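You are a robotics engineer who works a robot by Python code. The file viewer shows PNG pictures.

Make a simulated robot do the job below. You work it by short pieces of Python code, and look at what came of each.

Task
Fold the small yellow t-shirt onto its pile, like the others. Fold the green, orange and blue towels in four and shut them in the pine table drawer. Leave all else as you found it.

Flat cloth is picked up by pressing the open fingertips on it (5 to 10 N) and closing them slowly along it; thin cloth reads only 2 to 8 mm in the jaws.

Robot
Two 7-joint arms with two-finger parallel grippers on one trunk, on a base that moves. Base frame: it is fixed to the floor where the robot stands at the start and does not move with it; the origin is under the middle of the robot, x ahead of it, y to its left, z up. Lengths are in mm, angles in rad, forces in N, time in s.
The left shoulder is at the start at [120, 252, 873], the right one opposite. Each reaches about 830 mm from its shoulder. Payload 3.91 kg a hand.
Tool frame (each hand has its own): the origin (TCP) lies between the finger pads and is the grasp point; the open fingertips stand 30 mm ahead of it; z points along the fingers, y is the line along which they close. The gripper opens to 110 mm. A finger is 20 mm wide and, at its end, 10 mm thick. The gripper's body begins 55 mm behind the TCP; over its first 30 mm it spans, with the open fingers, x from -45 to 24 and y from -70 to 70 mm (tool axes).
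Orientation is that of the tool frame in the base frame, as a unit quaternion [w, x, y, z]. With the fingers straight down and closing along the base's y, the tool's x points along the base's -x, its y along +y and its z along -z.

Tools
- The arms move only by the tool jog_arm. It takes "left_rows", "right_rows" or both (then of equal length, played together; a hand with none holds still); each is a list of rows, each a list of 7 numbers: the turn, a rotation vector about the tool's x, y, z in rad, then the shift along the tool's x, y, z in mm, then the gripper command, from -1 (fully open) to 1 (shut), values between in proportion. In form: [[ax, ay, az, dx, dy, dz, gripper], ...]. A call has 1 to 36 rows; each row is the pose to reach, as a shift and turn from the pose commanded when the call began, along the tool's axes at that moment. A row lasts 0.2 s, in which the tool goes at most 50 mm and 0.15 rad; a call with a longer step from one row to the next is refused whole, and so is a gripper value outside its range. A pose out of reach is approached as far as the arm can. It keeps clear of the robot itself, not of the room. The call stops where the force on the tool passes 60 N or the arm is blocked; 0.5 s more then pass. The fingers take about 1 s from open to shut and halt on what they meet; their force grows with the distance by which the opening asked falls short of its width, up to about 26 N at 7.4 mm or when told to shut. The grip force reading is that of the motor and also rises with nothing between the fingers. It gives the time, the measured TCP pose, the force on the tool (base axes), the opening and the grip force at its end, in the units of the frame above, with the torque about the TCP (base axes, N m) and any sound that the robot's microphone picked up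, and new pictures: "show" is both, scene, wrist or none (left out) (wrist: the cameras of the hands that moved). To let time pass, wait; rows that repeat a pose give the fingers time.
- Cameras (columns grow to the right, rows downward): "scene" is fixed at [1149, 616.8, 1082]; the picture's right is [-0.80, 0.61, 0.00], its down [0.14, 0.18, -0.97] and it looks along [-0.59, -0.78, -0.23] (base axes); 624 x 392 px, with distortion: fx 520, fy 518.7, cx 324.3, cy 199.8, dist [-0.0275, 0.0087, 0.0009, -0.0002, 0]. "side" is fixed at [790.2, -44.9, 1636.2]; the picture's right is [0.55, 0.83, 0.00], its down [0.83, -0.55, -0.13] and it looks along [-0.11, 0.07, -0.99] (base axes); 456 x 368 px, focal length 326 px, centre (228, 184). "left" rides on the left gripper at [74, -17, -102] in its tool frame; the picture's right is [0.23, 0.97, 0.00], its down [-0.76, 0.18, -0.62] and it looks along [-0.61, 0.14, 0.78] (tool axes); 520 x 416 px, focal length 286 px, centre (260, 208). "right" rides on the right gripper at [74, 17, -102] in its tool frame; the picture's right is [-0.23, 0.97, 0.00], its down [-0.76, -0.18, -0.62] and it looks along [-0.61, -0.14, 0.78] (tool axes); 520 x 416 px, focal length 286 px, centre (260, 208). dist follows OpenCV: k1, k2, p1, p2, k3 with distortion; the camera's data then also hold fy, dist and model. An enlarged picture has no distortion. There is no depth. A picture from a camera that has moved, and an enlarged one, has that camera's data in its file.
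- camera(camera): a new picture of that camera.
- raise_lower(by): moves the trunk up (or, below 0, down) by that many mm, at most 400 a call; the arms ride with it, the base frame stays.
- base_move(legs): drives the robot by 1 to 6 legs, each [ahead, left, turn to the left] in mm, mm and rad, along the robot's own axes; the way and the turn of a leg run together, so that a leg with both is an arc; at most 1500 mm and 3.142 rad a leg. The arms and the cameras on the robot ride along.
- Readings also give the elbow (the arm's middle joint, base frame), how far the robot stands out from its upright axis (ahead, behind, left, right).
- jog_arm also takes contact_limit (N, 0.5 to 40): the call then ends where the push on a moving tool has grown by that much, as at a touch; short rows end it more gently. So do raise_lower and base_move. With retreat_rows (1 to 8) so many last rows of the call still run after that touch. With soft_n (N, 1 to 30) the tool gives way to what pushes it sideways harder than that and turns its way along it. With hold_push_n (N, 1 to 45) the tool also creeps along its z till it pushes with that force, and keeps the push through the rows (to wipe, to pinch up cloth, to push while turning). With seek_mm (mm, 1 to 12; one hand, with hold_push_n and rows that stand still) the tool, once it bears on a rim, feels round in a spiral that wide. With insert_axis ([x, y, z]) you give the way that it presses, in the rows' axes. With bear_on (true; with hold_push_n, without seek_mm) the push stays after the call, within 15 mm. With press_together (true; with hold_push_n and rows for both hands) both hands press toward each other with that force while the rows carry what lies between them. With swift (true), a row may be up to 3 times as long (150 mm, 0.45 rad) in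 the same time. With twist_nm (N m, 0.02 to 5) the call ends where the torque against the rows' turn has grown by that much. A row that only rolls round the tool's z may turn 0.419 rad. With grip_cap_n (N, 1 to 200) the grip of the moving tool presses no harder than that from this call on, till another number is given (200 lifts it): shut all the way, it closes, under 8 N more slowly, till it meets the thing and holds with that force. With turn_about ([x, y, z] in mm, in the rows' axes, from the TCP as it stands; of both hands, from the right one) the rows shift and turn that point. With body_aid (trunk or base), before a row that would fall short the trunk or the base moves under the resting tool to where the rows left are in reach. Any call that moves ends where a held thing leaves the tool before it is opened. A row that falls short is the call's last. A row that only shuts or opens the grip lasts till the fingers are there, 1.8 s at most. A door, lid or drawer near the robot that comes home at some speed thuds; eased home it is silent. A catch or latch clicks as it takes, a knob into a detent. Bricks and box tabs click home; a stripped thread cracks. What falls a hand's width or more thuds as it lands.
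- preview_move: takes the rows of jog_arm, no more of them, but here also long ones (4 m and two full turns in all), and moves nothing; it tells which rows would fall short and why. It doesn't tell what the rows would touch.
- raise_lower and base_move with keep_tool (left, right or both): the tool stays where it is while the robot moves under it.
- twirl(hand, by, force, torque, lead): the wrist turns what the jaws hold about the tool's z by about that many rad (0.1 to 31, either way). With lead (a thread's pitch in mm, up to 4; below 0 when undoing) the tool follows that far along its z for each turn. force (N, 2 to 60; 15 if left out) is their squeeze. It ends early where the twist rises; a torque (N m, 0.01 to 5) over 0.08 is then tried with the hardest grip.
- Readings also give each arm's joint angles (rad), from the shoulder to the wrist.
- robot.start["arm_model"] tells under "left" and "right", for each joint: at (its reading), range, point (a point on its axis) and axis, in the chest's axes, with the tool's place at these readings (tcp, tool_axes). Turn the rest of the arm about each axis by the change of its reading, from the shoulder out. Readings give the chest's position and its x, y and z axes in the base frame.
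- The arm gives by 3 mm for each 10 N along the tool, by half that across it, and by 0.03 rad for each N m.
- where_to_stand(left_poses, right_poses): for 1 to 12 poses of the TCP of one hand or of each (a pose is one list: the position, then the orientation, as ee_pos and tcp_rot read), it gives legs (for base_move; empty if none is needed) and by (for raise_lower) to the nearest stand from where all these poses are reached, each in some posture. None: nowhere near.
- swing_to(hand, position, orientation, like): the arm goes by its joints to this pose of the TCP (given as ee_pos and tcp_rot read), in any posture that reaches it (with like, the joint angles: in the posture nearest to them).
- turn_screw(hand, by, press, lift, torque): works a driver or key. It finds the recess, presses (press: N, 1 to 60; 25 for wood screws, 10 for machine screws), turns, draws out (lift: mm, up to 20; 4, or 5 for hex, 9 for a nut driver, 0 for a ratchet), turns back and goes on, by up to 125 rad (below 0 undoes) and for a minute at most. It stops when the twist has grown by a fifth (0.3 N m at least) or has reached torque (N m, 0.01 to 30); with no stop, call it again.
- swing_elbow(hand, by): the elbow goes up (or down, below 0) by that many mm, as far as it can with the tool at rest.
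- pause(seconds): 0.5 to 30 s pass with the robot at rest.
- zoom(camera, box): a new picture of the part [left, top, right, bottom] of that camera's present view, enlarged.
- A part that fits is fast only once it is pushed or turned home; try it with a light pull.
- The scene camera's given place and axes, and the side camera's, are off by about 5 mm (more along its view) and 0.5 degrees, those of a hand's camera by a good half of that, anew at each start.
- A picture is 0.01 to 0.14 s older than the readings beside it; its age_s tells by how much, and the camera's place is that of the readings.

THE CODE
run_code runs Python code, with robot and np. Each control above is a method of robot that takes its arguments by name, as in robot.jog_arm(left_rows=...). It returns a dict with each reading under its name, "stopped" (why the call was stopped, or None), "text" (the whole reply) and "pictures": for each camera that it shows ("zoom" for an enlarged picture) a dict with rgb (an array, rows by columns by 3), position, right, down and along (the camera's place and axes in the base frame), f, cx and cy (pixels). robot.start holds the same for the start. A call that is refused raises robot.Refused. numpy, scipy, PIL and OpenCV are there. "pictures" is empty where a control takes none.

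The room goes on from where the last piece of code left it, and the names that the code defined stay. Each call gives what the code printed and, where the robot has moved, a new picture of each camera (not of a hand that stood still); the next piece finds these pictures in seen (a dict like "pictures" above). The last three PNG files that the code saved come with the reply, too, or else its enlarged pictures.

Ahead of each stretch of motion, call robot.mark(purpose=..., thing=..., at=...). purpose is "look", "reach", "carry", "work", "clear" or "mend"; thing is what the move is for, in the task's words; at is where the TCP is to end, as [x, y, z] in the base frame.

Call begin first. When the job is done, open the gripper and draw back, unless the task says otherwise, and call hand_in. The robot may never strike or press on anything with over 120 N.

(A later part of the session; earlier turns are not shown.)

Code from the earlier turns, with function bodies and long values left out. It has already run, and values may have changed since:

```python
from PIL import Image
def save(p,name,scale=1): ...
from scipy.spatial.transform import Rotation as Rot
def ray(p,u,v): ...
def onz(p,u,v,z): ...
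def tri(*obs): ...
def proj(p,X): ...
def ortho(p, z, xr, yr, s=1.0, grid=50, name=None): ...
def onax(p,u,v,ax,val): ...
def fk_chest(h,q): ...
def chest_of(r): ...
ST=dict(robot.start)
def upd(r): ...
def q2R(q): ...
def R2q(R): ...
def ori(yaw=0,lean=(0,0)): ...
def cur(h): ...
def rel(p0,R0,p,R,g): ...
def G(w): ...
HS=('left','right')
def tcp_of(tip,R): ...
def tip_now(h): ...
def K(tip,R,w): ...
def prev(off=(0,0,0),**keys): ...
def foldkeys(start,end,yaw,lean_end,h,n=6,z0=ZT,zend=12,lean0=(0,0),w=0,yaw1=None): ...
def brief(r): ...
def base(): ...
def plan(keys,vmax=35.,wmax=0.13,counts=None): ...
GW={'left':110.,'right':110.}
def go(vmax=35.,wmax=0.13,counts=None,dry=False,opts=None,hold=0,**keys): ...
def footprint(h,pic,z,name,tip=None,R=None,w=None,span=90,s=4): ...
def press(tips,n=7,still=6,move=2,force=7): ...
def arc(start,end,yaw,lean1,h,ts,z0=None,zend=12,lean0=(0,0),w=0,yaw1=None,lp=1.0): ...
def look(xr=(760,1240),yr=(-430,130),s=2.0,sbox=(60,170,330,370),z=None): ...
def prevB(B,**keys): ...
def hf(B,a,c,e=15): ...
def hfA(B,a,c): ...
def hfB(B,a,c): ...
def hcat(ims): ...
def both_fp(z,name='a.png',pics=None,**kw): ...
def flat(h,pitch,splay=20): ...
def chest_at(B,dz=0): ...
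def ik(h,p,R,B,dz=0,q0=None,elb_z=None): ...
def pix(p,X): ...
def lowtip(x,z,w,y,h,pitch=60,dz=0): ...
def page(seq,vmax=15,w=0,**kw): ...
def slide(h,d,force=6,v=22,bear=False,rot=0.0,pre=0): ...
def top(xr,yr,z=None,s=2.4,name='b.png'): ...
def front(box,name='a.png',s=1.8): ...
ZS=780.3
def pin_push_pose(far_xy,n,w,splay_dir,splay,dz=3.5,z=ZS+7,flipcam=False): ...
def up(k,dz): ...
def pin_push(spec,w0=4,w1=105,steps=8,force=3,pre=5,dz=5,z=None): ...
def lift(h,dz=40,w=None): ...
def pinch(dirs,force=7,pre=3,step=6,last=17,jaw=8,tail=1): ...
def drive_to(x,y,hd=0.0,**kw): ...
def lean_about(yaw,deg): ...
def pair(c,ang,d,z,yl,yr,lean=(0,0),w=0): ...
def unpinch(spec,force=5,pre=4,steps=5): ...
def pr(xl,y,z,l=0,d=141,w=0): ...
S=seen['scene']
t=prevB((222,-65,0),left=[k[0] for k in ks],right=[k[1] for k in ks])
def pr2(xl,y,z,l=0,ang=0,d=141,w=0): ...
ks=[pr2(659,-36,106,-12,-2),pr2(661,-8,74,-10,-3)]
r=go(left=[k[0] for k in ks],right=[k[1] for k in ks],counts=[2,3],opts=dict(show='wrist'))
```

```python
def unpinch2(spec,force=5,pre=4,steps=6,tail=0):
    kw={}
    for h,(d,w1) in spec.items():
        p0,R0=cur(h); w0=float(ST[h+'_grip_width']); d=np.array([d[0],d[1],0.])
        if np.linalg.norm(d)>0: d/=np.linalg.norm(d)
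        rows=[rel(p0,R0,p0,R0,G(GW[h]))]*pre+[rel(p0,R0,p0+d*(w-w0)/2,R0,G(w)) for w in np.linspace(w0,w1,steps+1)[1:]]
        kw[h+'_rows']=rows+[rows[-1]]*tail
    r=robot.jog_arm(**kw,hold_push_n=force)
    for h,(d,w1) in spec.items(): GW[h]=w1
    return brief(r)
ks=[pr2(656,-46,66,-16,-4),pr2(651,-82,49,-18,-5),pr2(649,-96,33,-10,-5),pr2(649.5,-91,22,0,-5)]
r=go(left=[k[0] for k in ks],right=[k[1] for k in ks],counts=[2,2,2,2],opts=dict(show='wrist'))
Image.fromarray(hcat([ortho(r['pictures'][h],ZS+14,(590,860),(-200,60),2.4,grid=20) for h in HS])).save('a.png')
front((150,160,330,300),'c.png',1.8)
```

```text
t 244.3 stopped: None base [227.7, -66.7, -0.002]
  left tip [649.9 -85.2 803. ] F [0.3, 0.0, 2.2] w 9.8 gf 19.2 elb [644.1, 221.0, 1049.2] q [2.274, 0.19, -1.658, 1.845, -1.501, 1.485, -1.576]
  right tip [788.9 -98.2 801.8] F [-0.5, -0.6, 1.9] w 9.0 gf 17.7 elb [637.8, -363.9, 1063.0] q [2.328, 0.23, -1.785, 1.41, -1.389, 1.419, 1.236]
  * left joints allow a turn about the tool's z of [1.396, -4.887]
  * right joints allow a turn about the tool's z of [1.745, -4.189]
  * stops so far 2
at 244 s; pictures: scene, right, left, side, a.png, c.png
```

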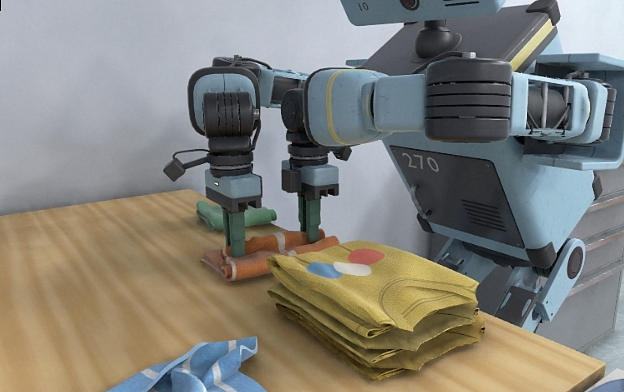

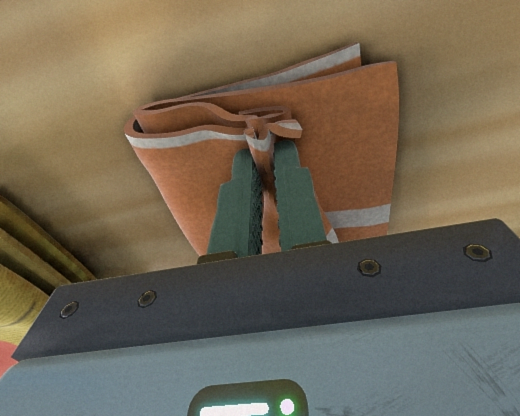

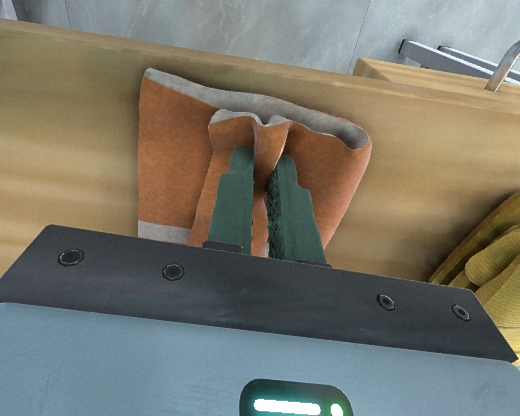

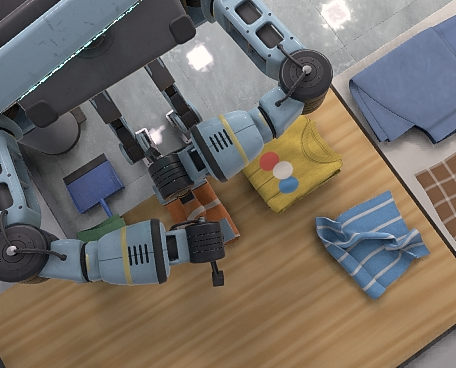

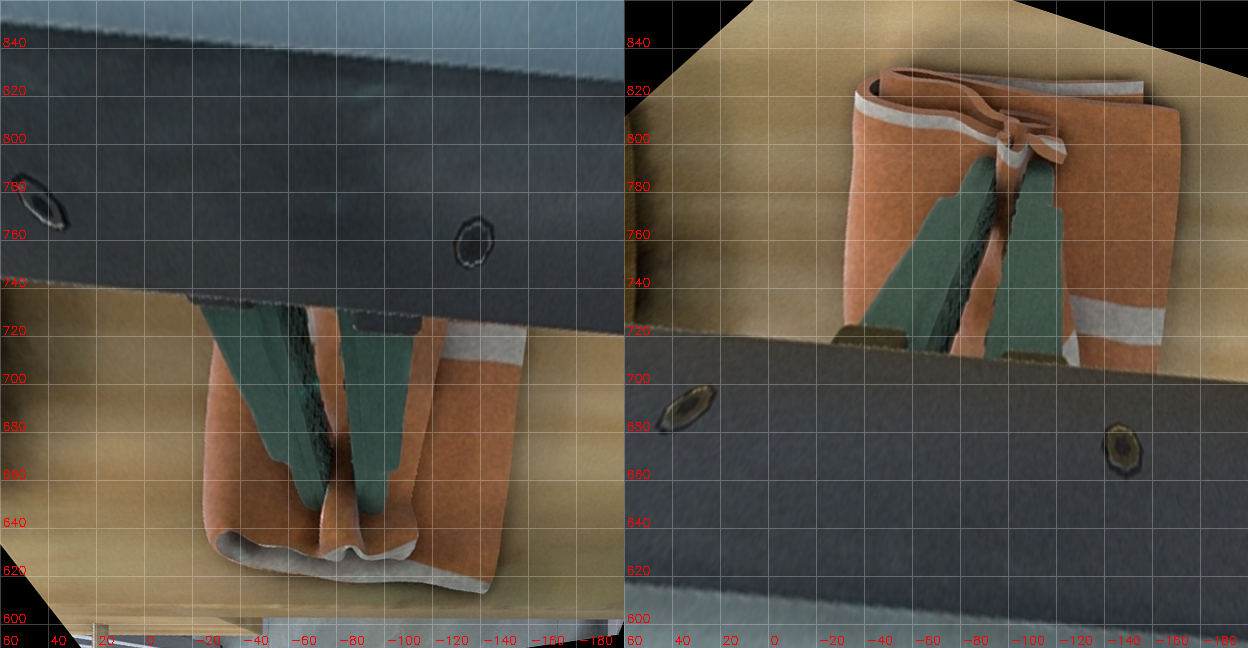

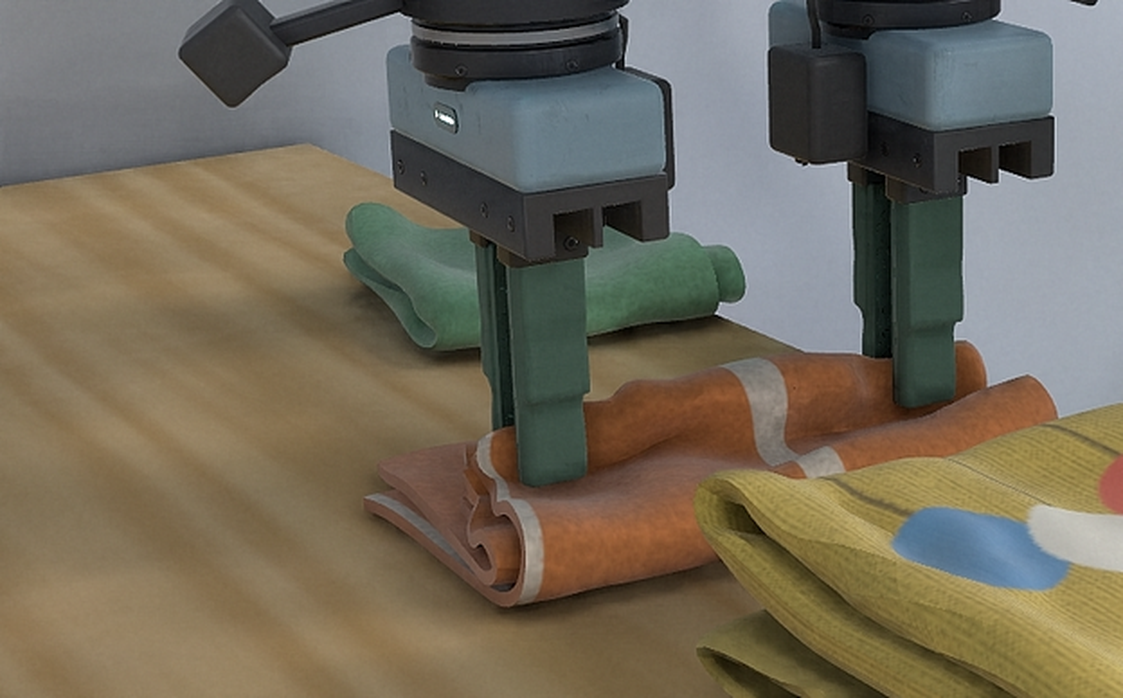

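```python
r=unpinch2({'left':((-0.09,-1),53),'right':((-0.06,-1),56)},force=4,pre=3,steps=6)
pp={h:robot.camera(camera=h)['pictures'][h] for h in HS}
Image.fromarray(hcat([ortho(pp[h],ZS+14,(590,860),(-200,60),2.4,grid=20) for h in HS])).save('a.png')
front((170,180,330,300),'c.png',1.8)
```

```text
t 246.6 stopped: None base [227.7, -66.7, -0.002]
  left tip [ 647.8 -106.7  801.6] F [0.2, 0.3, 0.1] w 53.3 gf 0.4 elb [645.9, 199.1, 1046.9] q [2.267, 0.126, -1.653, 1.791, -1.503, 1.489, -1.564]
  right tip [ 787.8 -121.2  800.3] F [0.0, 0.8, 1.0] w 56.1 gf 0.1 elb [634.1, -386.0, 1062.9] q [2.332, 0.297, -1.791, 1.468, -1.4, 1.414, 1.227]
  * left joints allow a turn about the tool's z of [1.396, -4.538]
  * right joints allow a turn about the tool's z of [1.745, -4.189]
  * stops so far 2
at 247 s; pictures: scene, right, left, side, a.png, c.png
```

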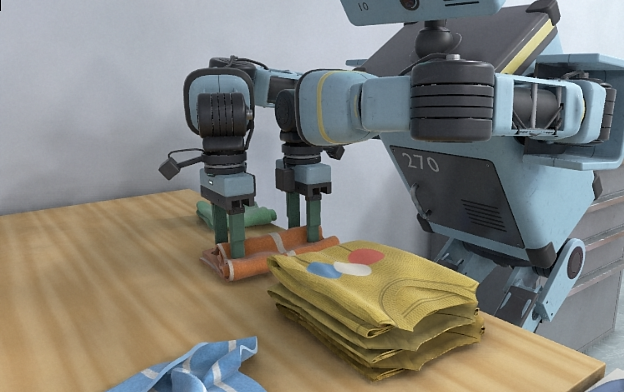

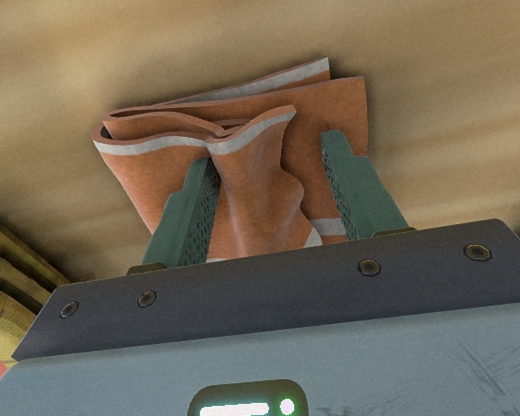

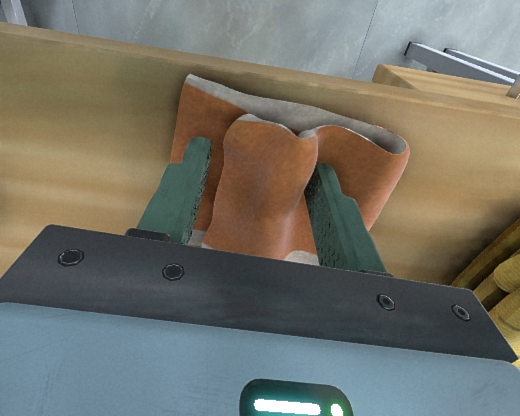

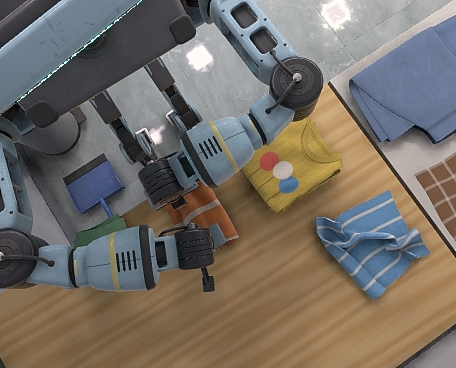

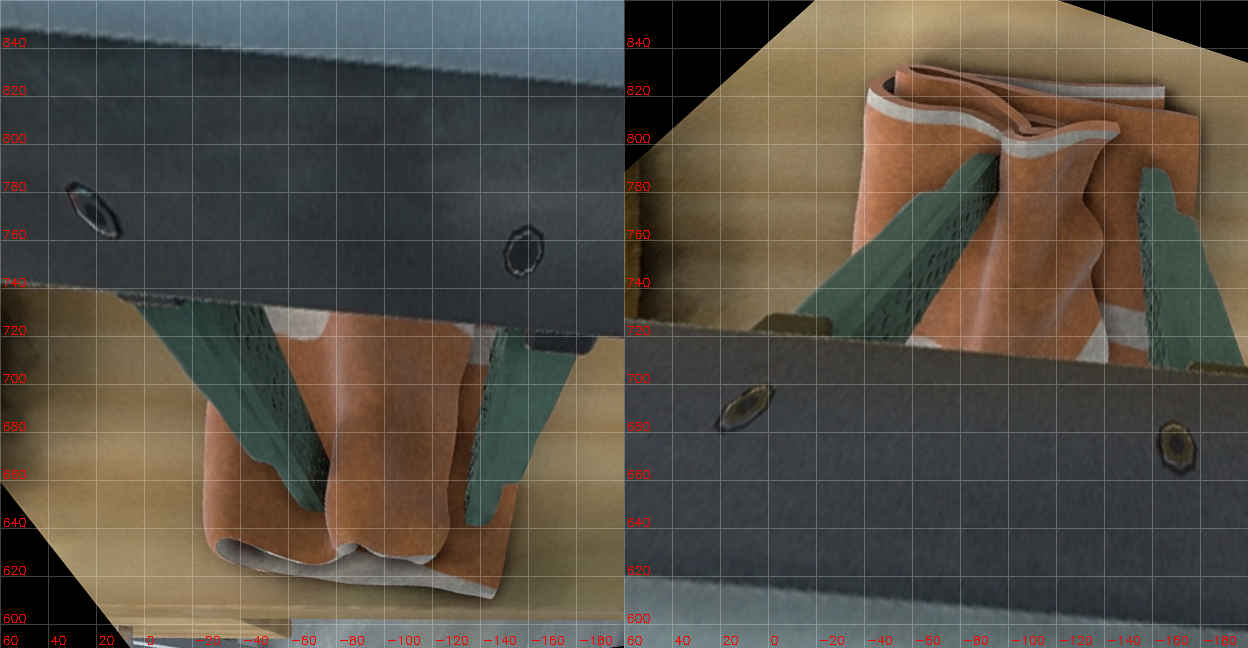

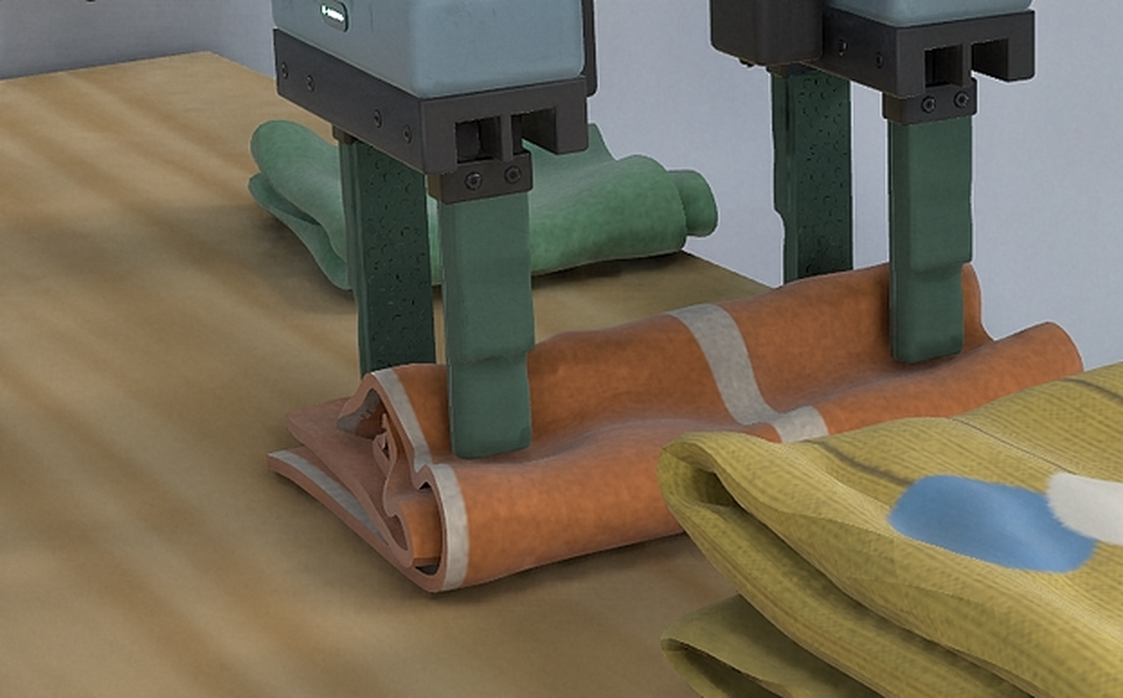

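```python
robot.mark(purpose='mend',thing='orange towel (ridge in the top flap)',at=[720,-100,ZS+85])
ks=[pr2(648,-112,42,0,-5,w=53),pr2(652,-102,56,0,-5,d=136,w=34)]
r=go(left=[k[0] for k in ks],right=[k[1] for k in ks],counts=[2,2],opts=dict(show='wrist'))
pp=r['pictures']
Image.fromarray(hcat([ortho(pp[h],ZS+18,(590,860),(-200,60),2.4,grid=20) for h in HS])).save('a.png')
front((190,220,290,295),'c.png',1.8)
zl=robot.zoom(camera='left',box=[130,30,400,230])['pictures']['zoom']; zr=robot.zoom(camera='right',box=[120,20,390,220])['pictures']['zoom']
Image.fromarray(hcat([zl['rgb'],zr['rgb']])).save('b.png')
```

```text
t 247.9 stopped: None base [227.7, -66.7, -0.002]
  left tip [652.9 -96.  836.5] F [0.3, -0.2, 0.1] w 34.3 gf 0.0 elb [643.0, 212.9, 1063.0] q [2.311, 0.166, -1.597, 1.801, -1.442, 1.534, -1.592]
  right tip [ 787.1 -109.5  835.9] F [0.0, 0.1, 0.1] w 34.4 gf 0.1 elb [633.0, -376.0, 1080.0] q [2.381, 0.267, -1.754, 1.443, -1.361, 1.471, 1.236]
  * left joints allow a turn about the tool's z of [1.396, -4.887]
  * right joints allow a turn about the tool's z of [1.745, -4.189]
  * stops so far 2
at 248 s; pictures: scene, right, left, side, a.png, c.png, b.png
```

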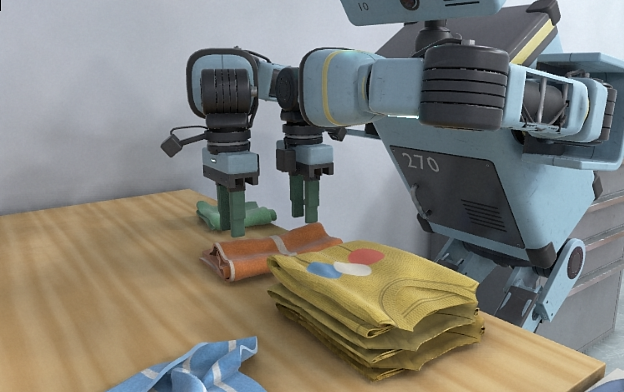

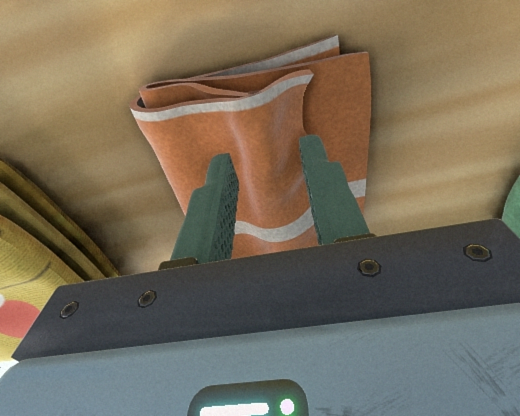

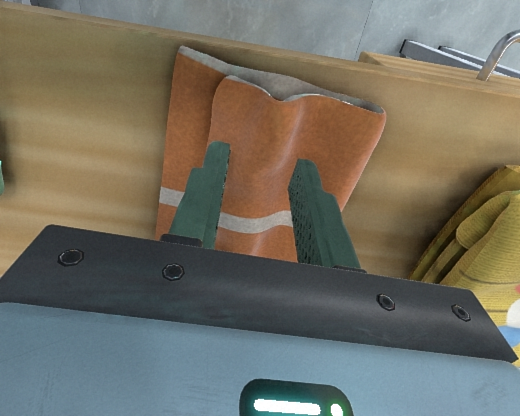

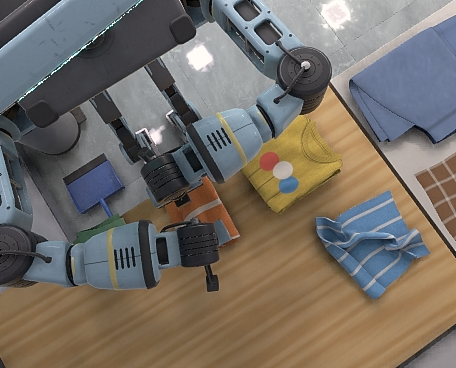

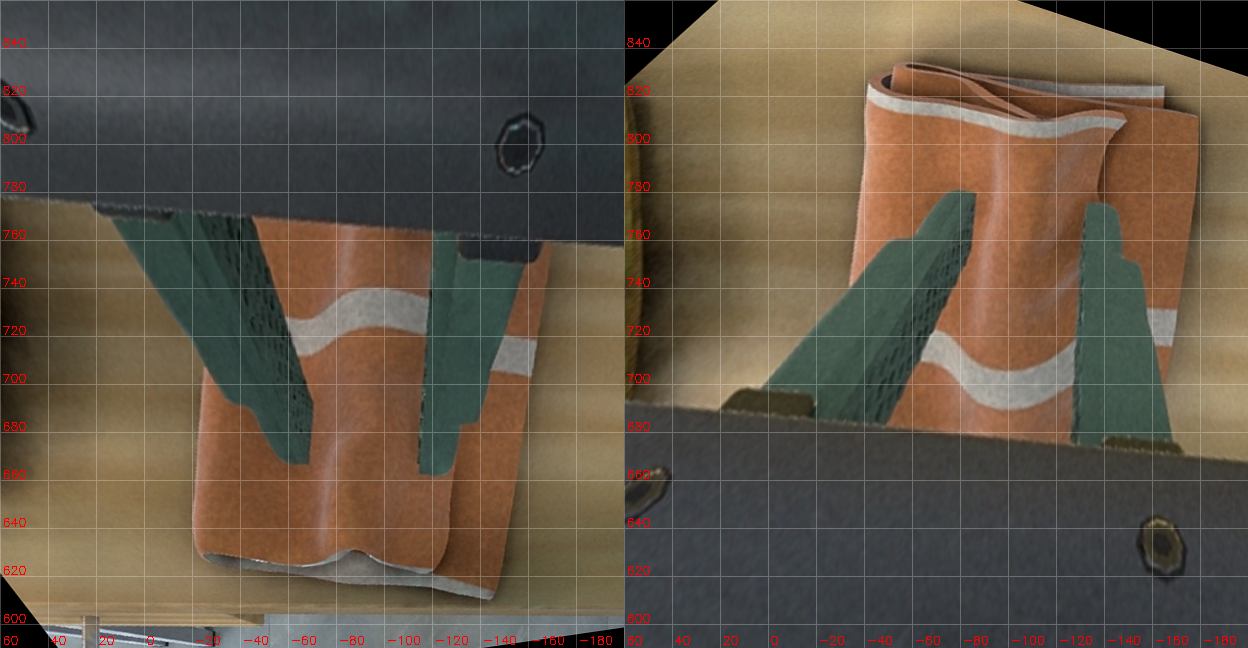

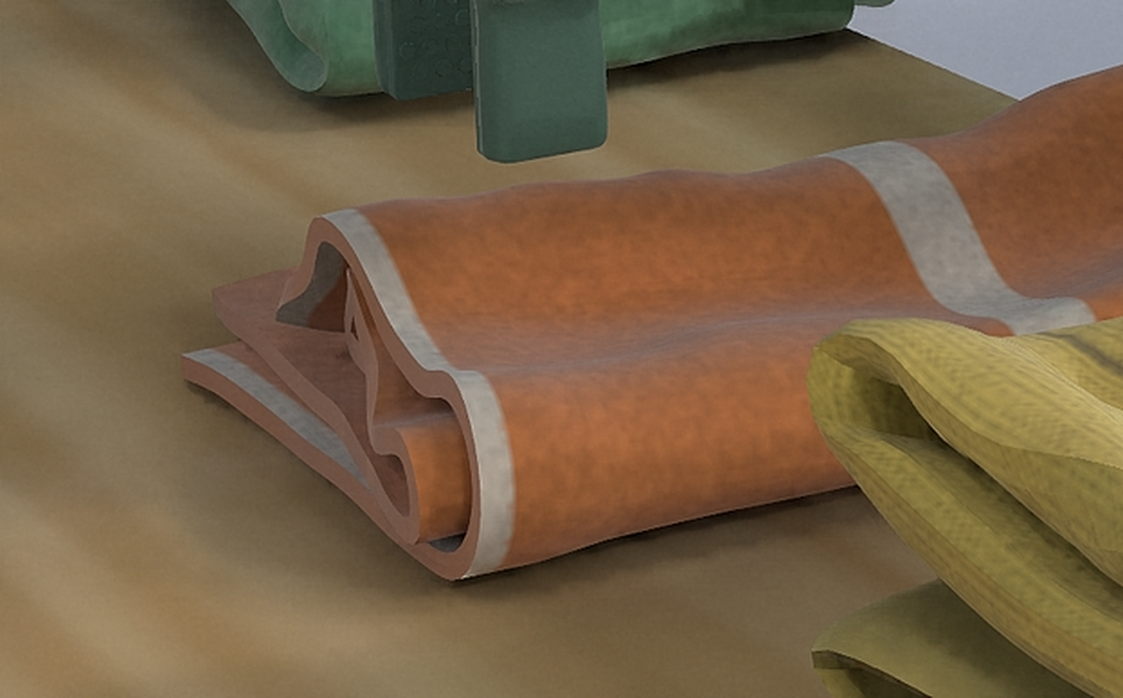

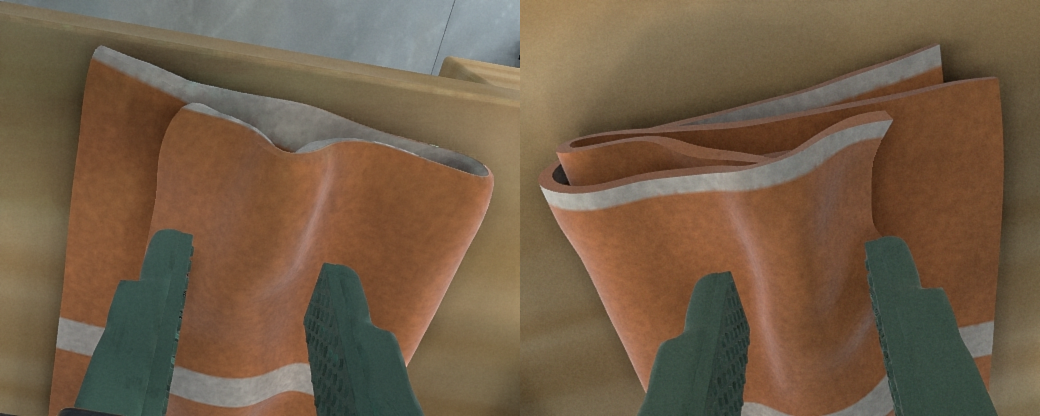

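```python
zs=top((860,1200),(90,420),z=ZS+6,s=3.0,name='a.png')
zz=front((90,320,300,392),'c.png',1.8)
save(zs,'b.png',1.8)
print(zs['rgb'].shape,zz['rgb'].shape)
```

```text
(368, 456, 3) (388, 624, 3)
at 248 s; pictures: a.png, c.png, b.png
```

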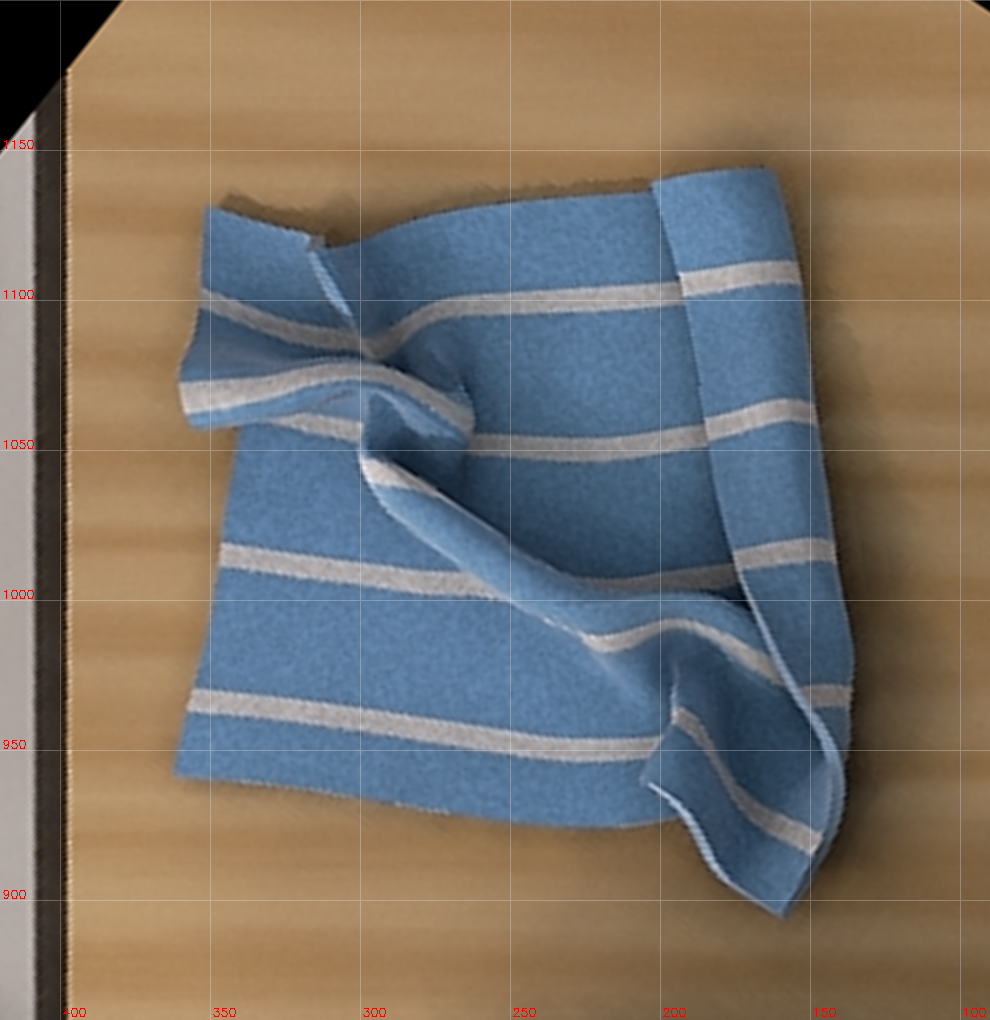

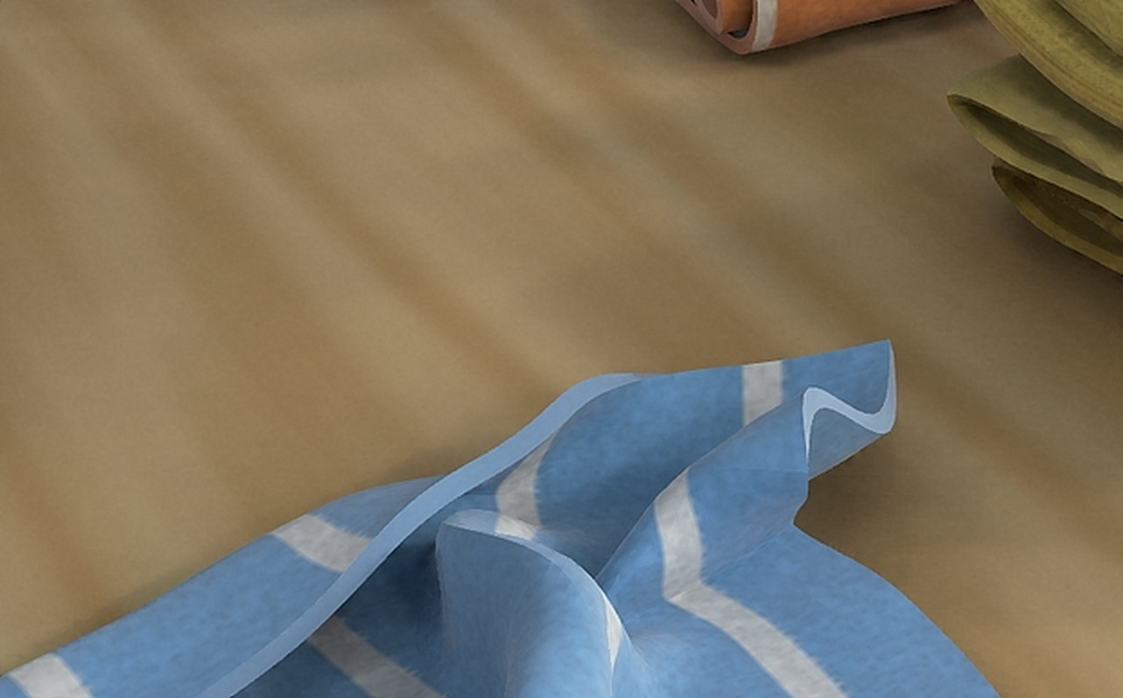

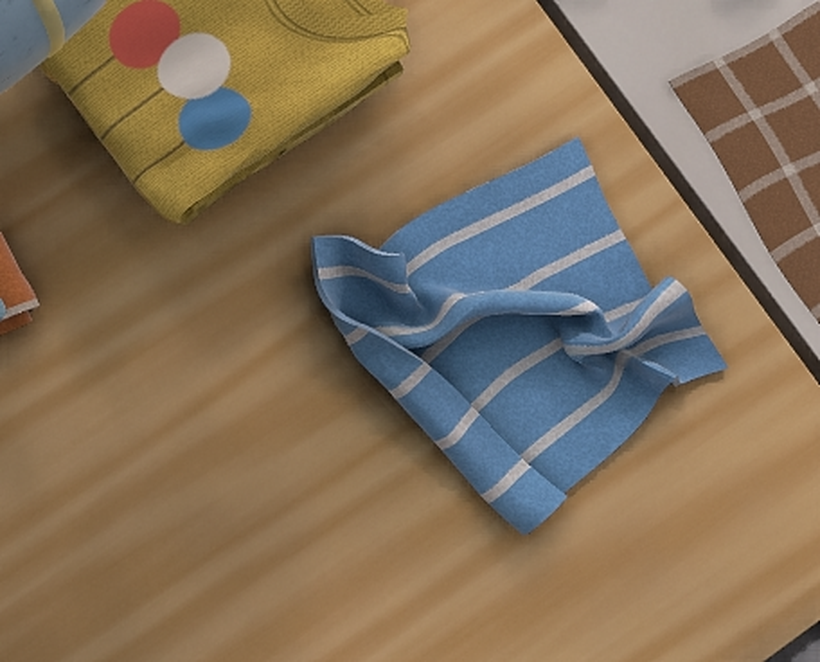

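```python
f=1.8
for nm,a,b in [('corner',(890,341),(313,236)),('stripe1 end',(762,363),(316,275)),('near crest',(812,390),(405,256)),('valley',(885,430),(355,236)),('stripe2 end',(560,425),(352,328))]:
    print(nm,tri((zz,a[0]/f,a[1]/f),(zs,b[0]/f,b[1]/f)))
print('A',onz(zs,578/f,138/f,ZS+4))
B=(350,80,0)
def prb(x,y,z,d=232,lx=0,zr=0,w=0):
    return K([x,y+d/2,ZS+z],ori(270,(lx,0)),w),K([x,y-d/2,ZS+z+zr],ori(0,(lx,15)),w)
L=[K([800,200,ZS+150],ori(230),48),K([972,345,ZS+5],ori(270),48),K([972,345,ZS+120],ori(270),0)]
R_=[K([800,-50,ZS+150],ori(-10),40),K([910,150,ZS+25],ori(-24),40),K([930,130,ZS+140],ori(-10),0)]
ks=[prb(930,100,260),prb(890,80,200),prb(1030,80,90),prb(940,80,10)]
for B in [(350,80,0),(380,80,0),(380,100,0),(400,70,0.1)]:
    print(B,prevB(B,left=L+[k[0] for k in ks],right=R_+[k[1] for k in ks]))
```

```text
corner (array([891.6, 154.7, 806.5]), [0.3, 0.3])
stripe1 end (array([914.9, 141.6, 803.4]), [0.1, 0.1])
near crest (array([933.1, 195.2, 826.6]), [1.6, 1.6])
valley (array([908. , 180.3, 803.2]), [0.0, 0.0])
stripe2 end (array([958.6, 141.1, 804. ]), [0.1, 0.1])
A [942.18948514 362.20061697 784.3       ]
(350, 80, 0) every row is in reach
(380, 80, 0) every row is in reach
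(380, 100, 0) every row is in reach
(400, 70, 0.1) every row is in reach
at 248 s; pictures: scene, side
```

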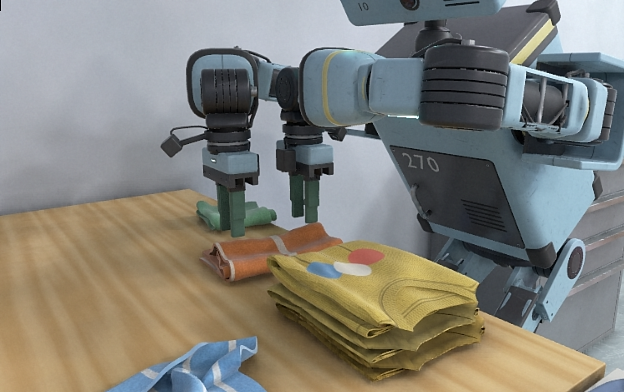

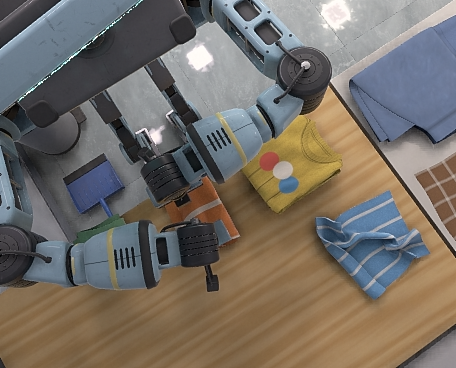

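```python
def diag(corner,az,inset,w,z,yaw):
    d=np.array([np.cos(np.radians(az)),np.sin(np.radians(az))]); c=np.array(corner,float)+d*(inset+5+w/2)
    return K([c[0],c[1],z],ori(yaw),w)
kA=diag((942,361),-54,13,48,ZS+5,216); kB=diag((890,152),14,13,48,ZS+5,-76)
def prb(x,y,z,d=170,lx=0,zr=0,w=0,ang=0):
    Rz=Rot.from_rotvec([0,0,np.radians(ang)]); c=np.array([x,y,ZS+z]); v=Rz.apply([0,d/2,0])
    return K(c+v,Rz*ori(225,(lx,0)),w),K(c-v+[0,0,zr],Rz*ori(-45,(lx,0)),w)
B=(380,90,0)
ks=[prb(945,230,120),prb(930,100,250),prb(890,80,205),prb(1020,80,90),prb(940,80,10)]
print(kA[0],kB[0])
print(prevB(B,left=[up(kA,110),kA]+[k[0] for k in ks],right=[up(kB,110),kB]+[k[1] for k in ks]))
off=np.array([B[0],B[1],0])-np.array([*base()[:2],0])
sh=lambda k:(k[0]-off,k[1],k[2])
l1=K([670,-50,ZS+105],ori(185),40); r1=K([790,-120,ZS+100],ori(-20),40)
print(prev(left=[l1,sh(up(kA,108))],right=[r1,sh(up(kB,108))]))
```

```text
[966.6869806  327.02128624 815.3       ] [930.7524205  162.16071962 815.3       ]
every row is in reach
every row is in reach
at 248 s; pictures: scene, side
```

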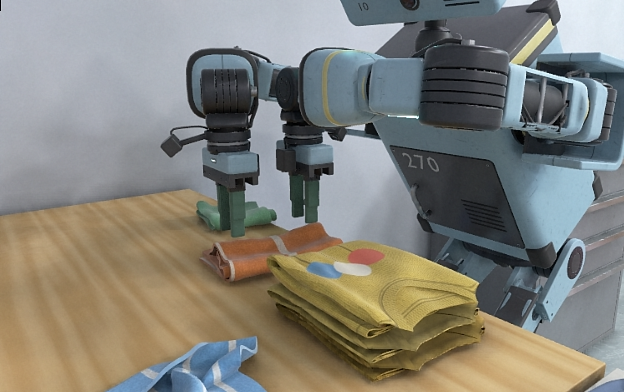

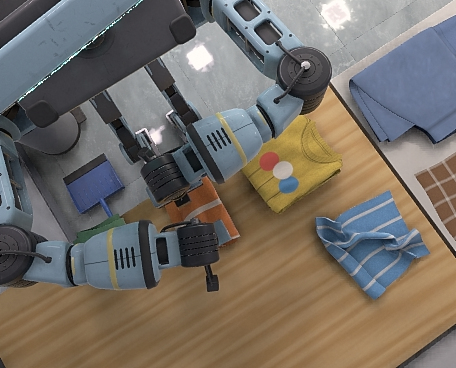

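```python
robot.mark(purpose='reach',thing='blue towel',at=[948,245,ZS+35])
r=go(left=[l1,sh(up(kA,108))],right=[r1,sh(up(kB,108))],vmax=40,wmax=0.14)
drive_to(380,90,0.0)
r=go(left=[up(kA,40)],right=[up(kB,45)],vmax=30,opts=dict(show='wrist'))
pp=r['pictures']
Image.fromarray(hcat([footprint('left',pp['left'],ZS+4,None,span=80),footprint('right',pp['right'],ZS+18,None,span=80)])).save('a.png')
front((120,280,320,392),'c.png',1.8)
```

```text
t 250.9 stopped: None base [227.7, -66.7, -0.002]
  left tip [815.3 169.5 892.9] F [0.3, -0.2, 0.0] w 47.3 gf 0.1 elb [586.0, 373.0, 1079.2] q [2.393, 0.675, -1.625, 1.485, -1.405, 1.667, -1.696]
  right tip [779.2   5.4 894.2] F [-0.5, 0.3, 0.0] w 47.0 gf 0.4 elb [624.0, -259.9, 1121.1] q [2.506, -0.082, -1.792, 1.101, -1.164, 1.515, 2.452]
  * left joints allow a turn about the tool's z of [1.222, -4.712]
  * right joints allow a turn about the tool's z of [0.524, -5.411]
  * stops so far 2
t 253.2 stopped: None base [383.7, 92.2, -0.016]
  left tip [969.4 321.7 892.9] F [0.4, 0.0, 0.3] w 47.3 gf 0.1 elb [740.0, 526.2, 1078.9] q [2.393, 0.677, -1.625, 1.487, -1.405, 1.667, -1.695]
  right tip [933.2 157.7 893.8] F [-0.5, 0.0, -0.1] w 47.0 gf 0.2 elb [777.1, -107.0, 1120.9] q [2.506, -0.082, -1.792, 1.101, -1.164, 1.515, 2.452]
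  * stops so far 2
t 254.4 stopped: None base [383.9, 92.4, -0.016]
  left tip [966.1 326.8 825.4] F [0.2, 0.0, 0.2] w 47.3 gf 0.1 elb [738.9, 536.1, 1046.0] q [2.281, 0.712, -1.655, 1.545, -1.485, 1.559, -1.682]
  right tip [930.6 161.7 830.1] F [0.0, -0.1, 0.0] w 47.0 gf 0.1 elb [785.0, -107.9, 1091.0] q [2.416, -0.082, -1.847, 1.157, -1.229, 1.403, 2.494]
  * left joints allow a turn about the tool's z of [1.222, -4.712]
  * right joints allow a turn about the tool's z of [0.524, -5.411]
  * stops so far 2
at 254 s; pictures: scene, right, left, side, a.png, c.png
```

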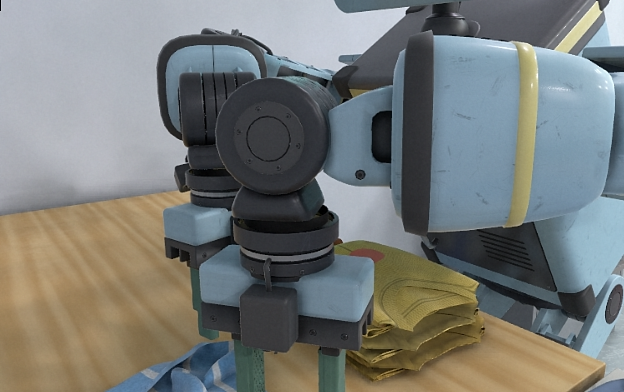

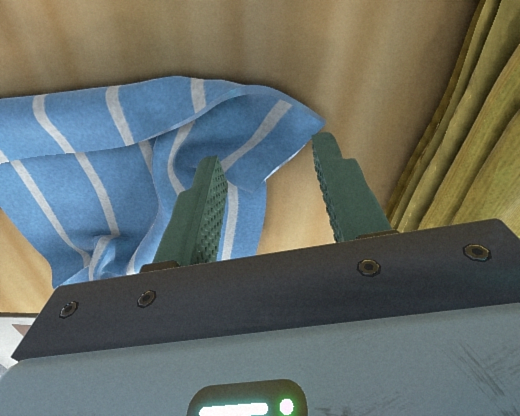

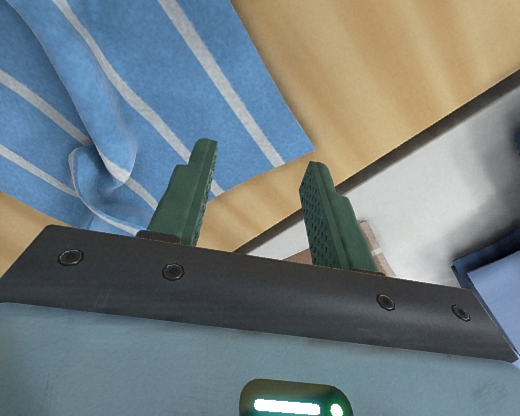

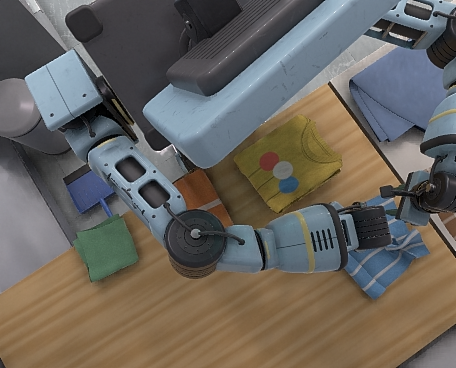

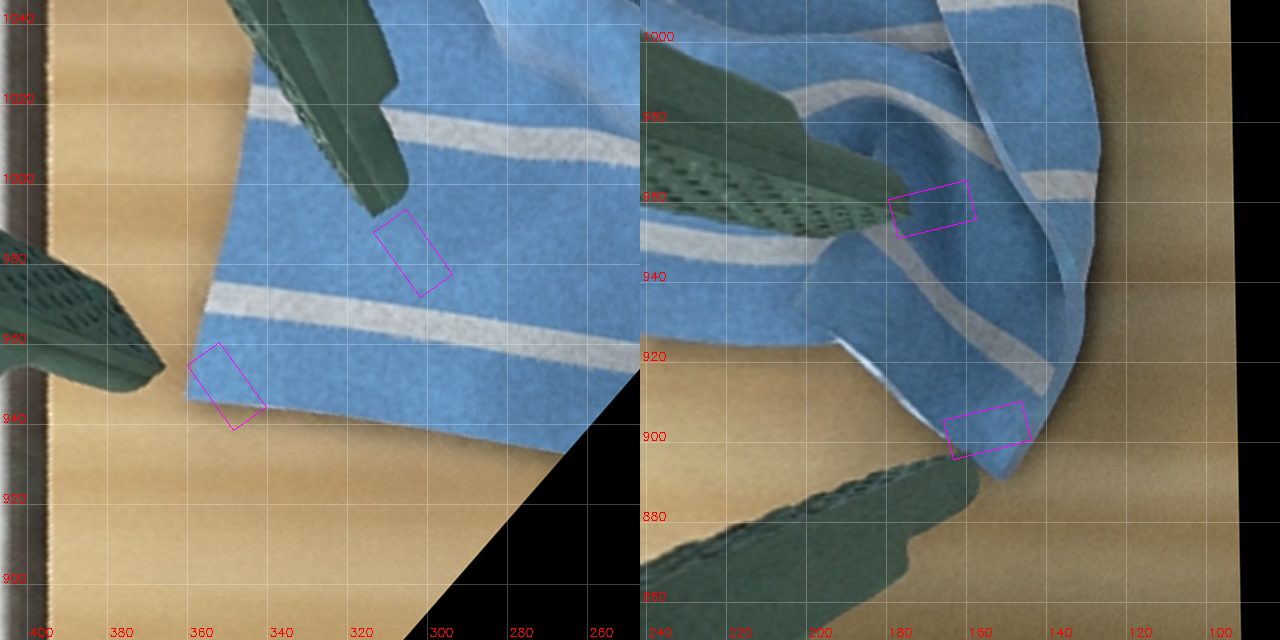

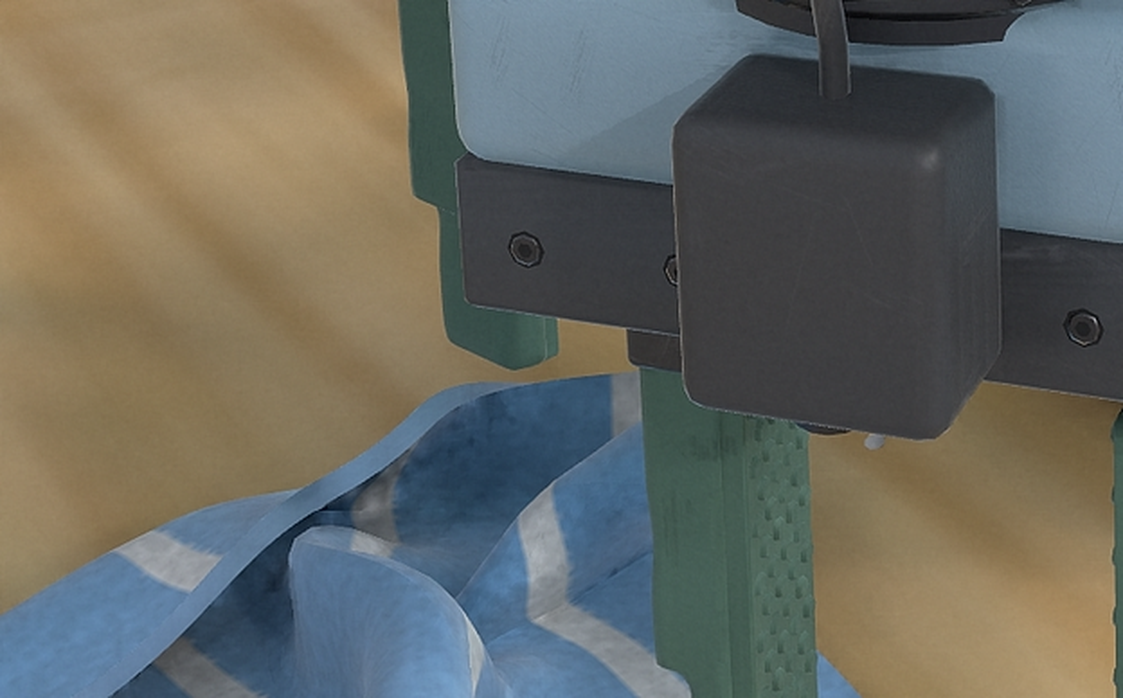

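```python
kA=diag((946.5,360),-54,13,48,ZS+10,216); kB=diag((889,147),14,13,48,ZS+10,-76)
r=go(left=[up(kA,20),kA],right=[up(kB,22),kB],counts=[1,2],opts=dict(show='wrist'))
pp=r['pictures']
Image.fromarray(hcat([footprint('left',pp['left'],ZS+4,None,span=80),footprint('right',pp['right'],ZS+8,None,span=80)])).save('a.png')
```

```text
t 256.1 stopped: None base [384.0, 92.4, -0.016]
  left tip [971.1 326.9 790.2] F [0.2, 0.0, 0.1] w 47.3 gf 0.1 elb [741.8, 533.1, 1030.0] q [2.224, 0.702, -1.672, 1.529, -1.534, 1.503, -1.677]
  right tip [929.9 157.5 790.6] F [-0.2, 0.1, 0.4] w 47.0 gf 0.0 elb [789.0, -111.1, 1071.1] q [2.358, -0.073, -1.885, 1.182, -1.271, 1.342, 2.51]
  * left joints allow a turn about the tool's z of [1.222, -4.712]
  * right joints allow a turn about the tool's z of [0.524, -5.411]
  * stops so far 2
at 256 s; pictures: scene, right, left, side, a.png
```

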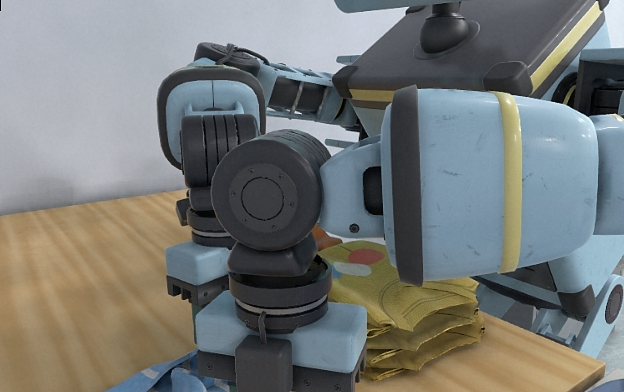

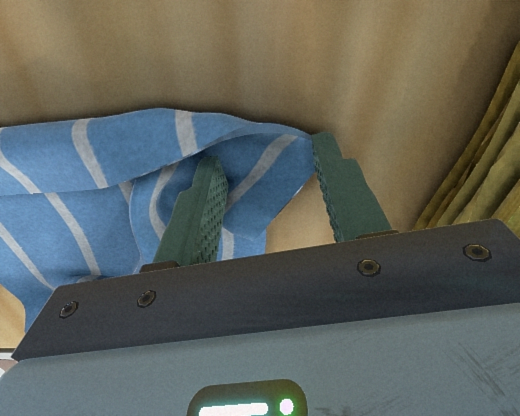

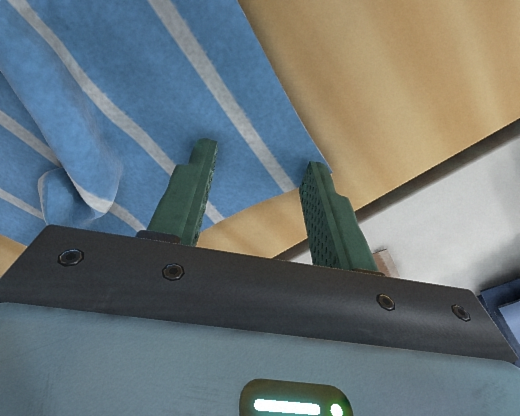

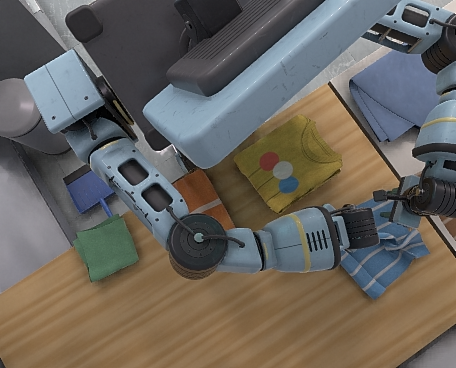

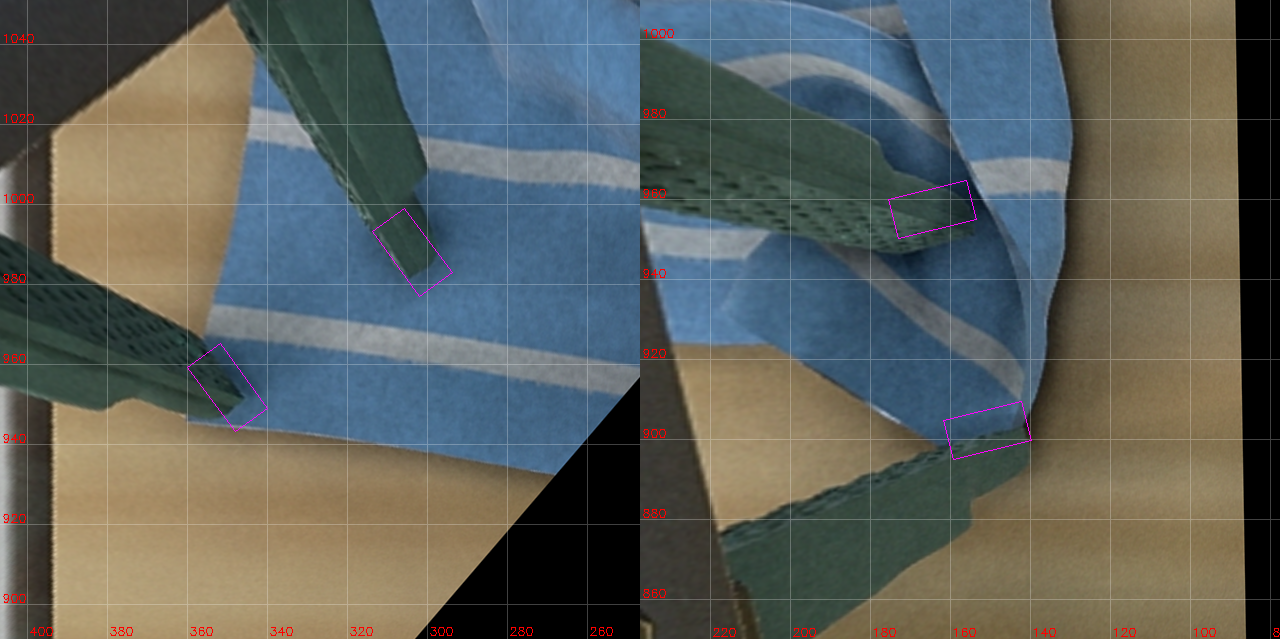

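```python
az=lambda a:(np.cos(np.radians(a)),np.sin(np.radians(a)))
r=pinch({'left':az(-54),'right':az(14)},force=8,pre=4,step=6,last=22,jaw=6,tail=2)
pp={h:robot.camera(camera=h)['pictures'][h] for h in HS}
zl=robot.zoom(camera='left',box=[130,60,400,260])['pictures']['zoom']; zr=robot.zoom(camera='right',box=[120,60,390,260])['pictures']['zoom']
Image.fromarray(hcat([zl['rgb'],zr['rgb']])).save('b.png')
```

```text
t 259.0 stopped: None base [384.0, 92.4, -0.016]
  left tip [983.9 309.8 783.9] F [0.4, 1.4, 9.5] w 4.8 gf 26.0 elb [753.0, 515.0, 1025.1] q [2.204, 0.641, -1.667, 1.463, -1.546, 1.489, -1.679]
  right tip [949.6 162.6 784.6] F [-0.2, 0.5, 7.6] w 4.1 gf 26.4 elb [787.9, -95.2, 1059.0] q [2.321, -0.122, -1.885, 1.042, -1.271, 1.36, 2.428]
  * left_mean force [-0.45, 1.18, 8.4]
  * right_mean force [-1.74, -0.37, 8.71]
  * left joints allow a turn about the tool's z of [1.222, -4.712]
  * right joints allow a turn about the tool's z of [0.524, -5.411]
  * stops so far 2
at 259 s; pictures: scene, right, left, side, b.png
```

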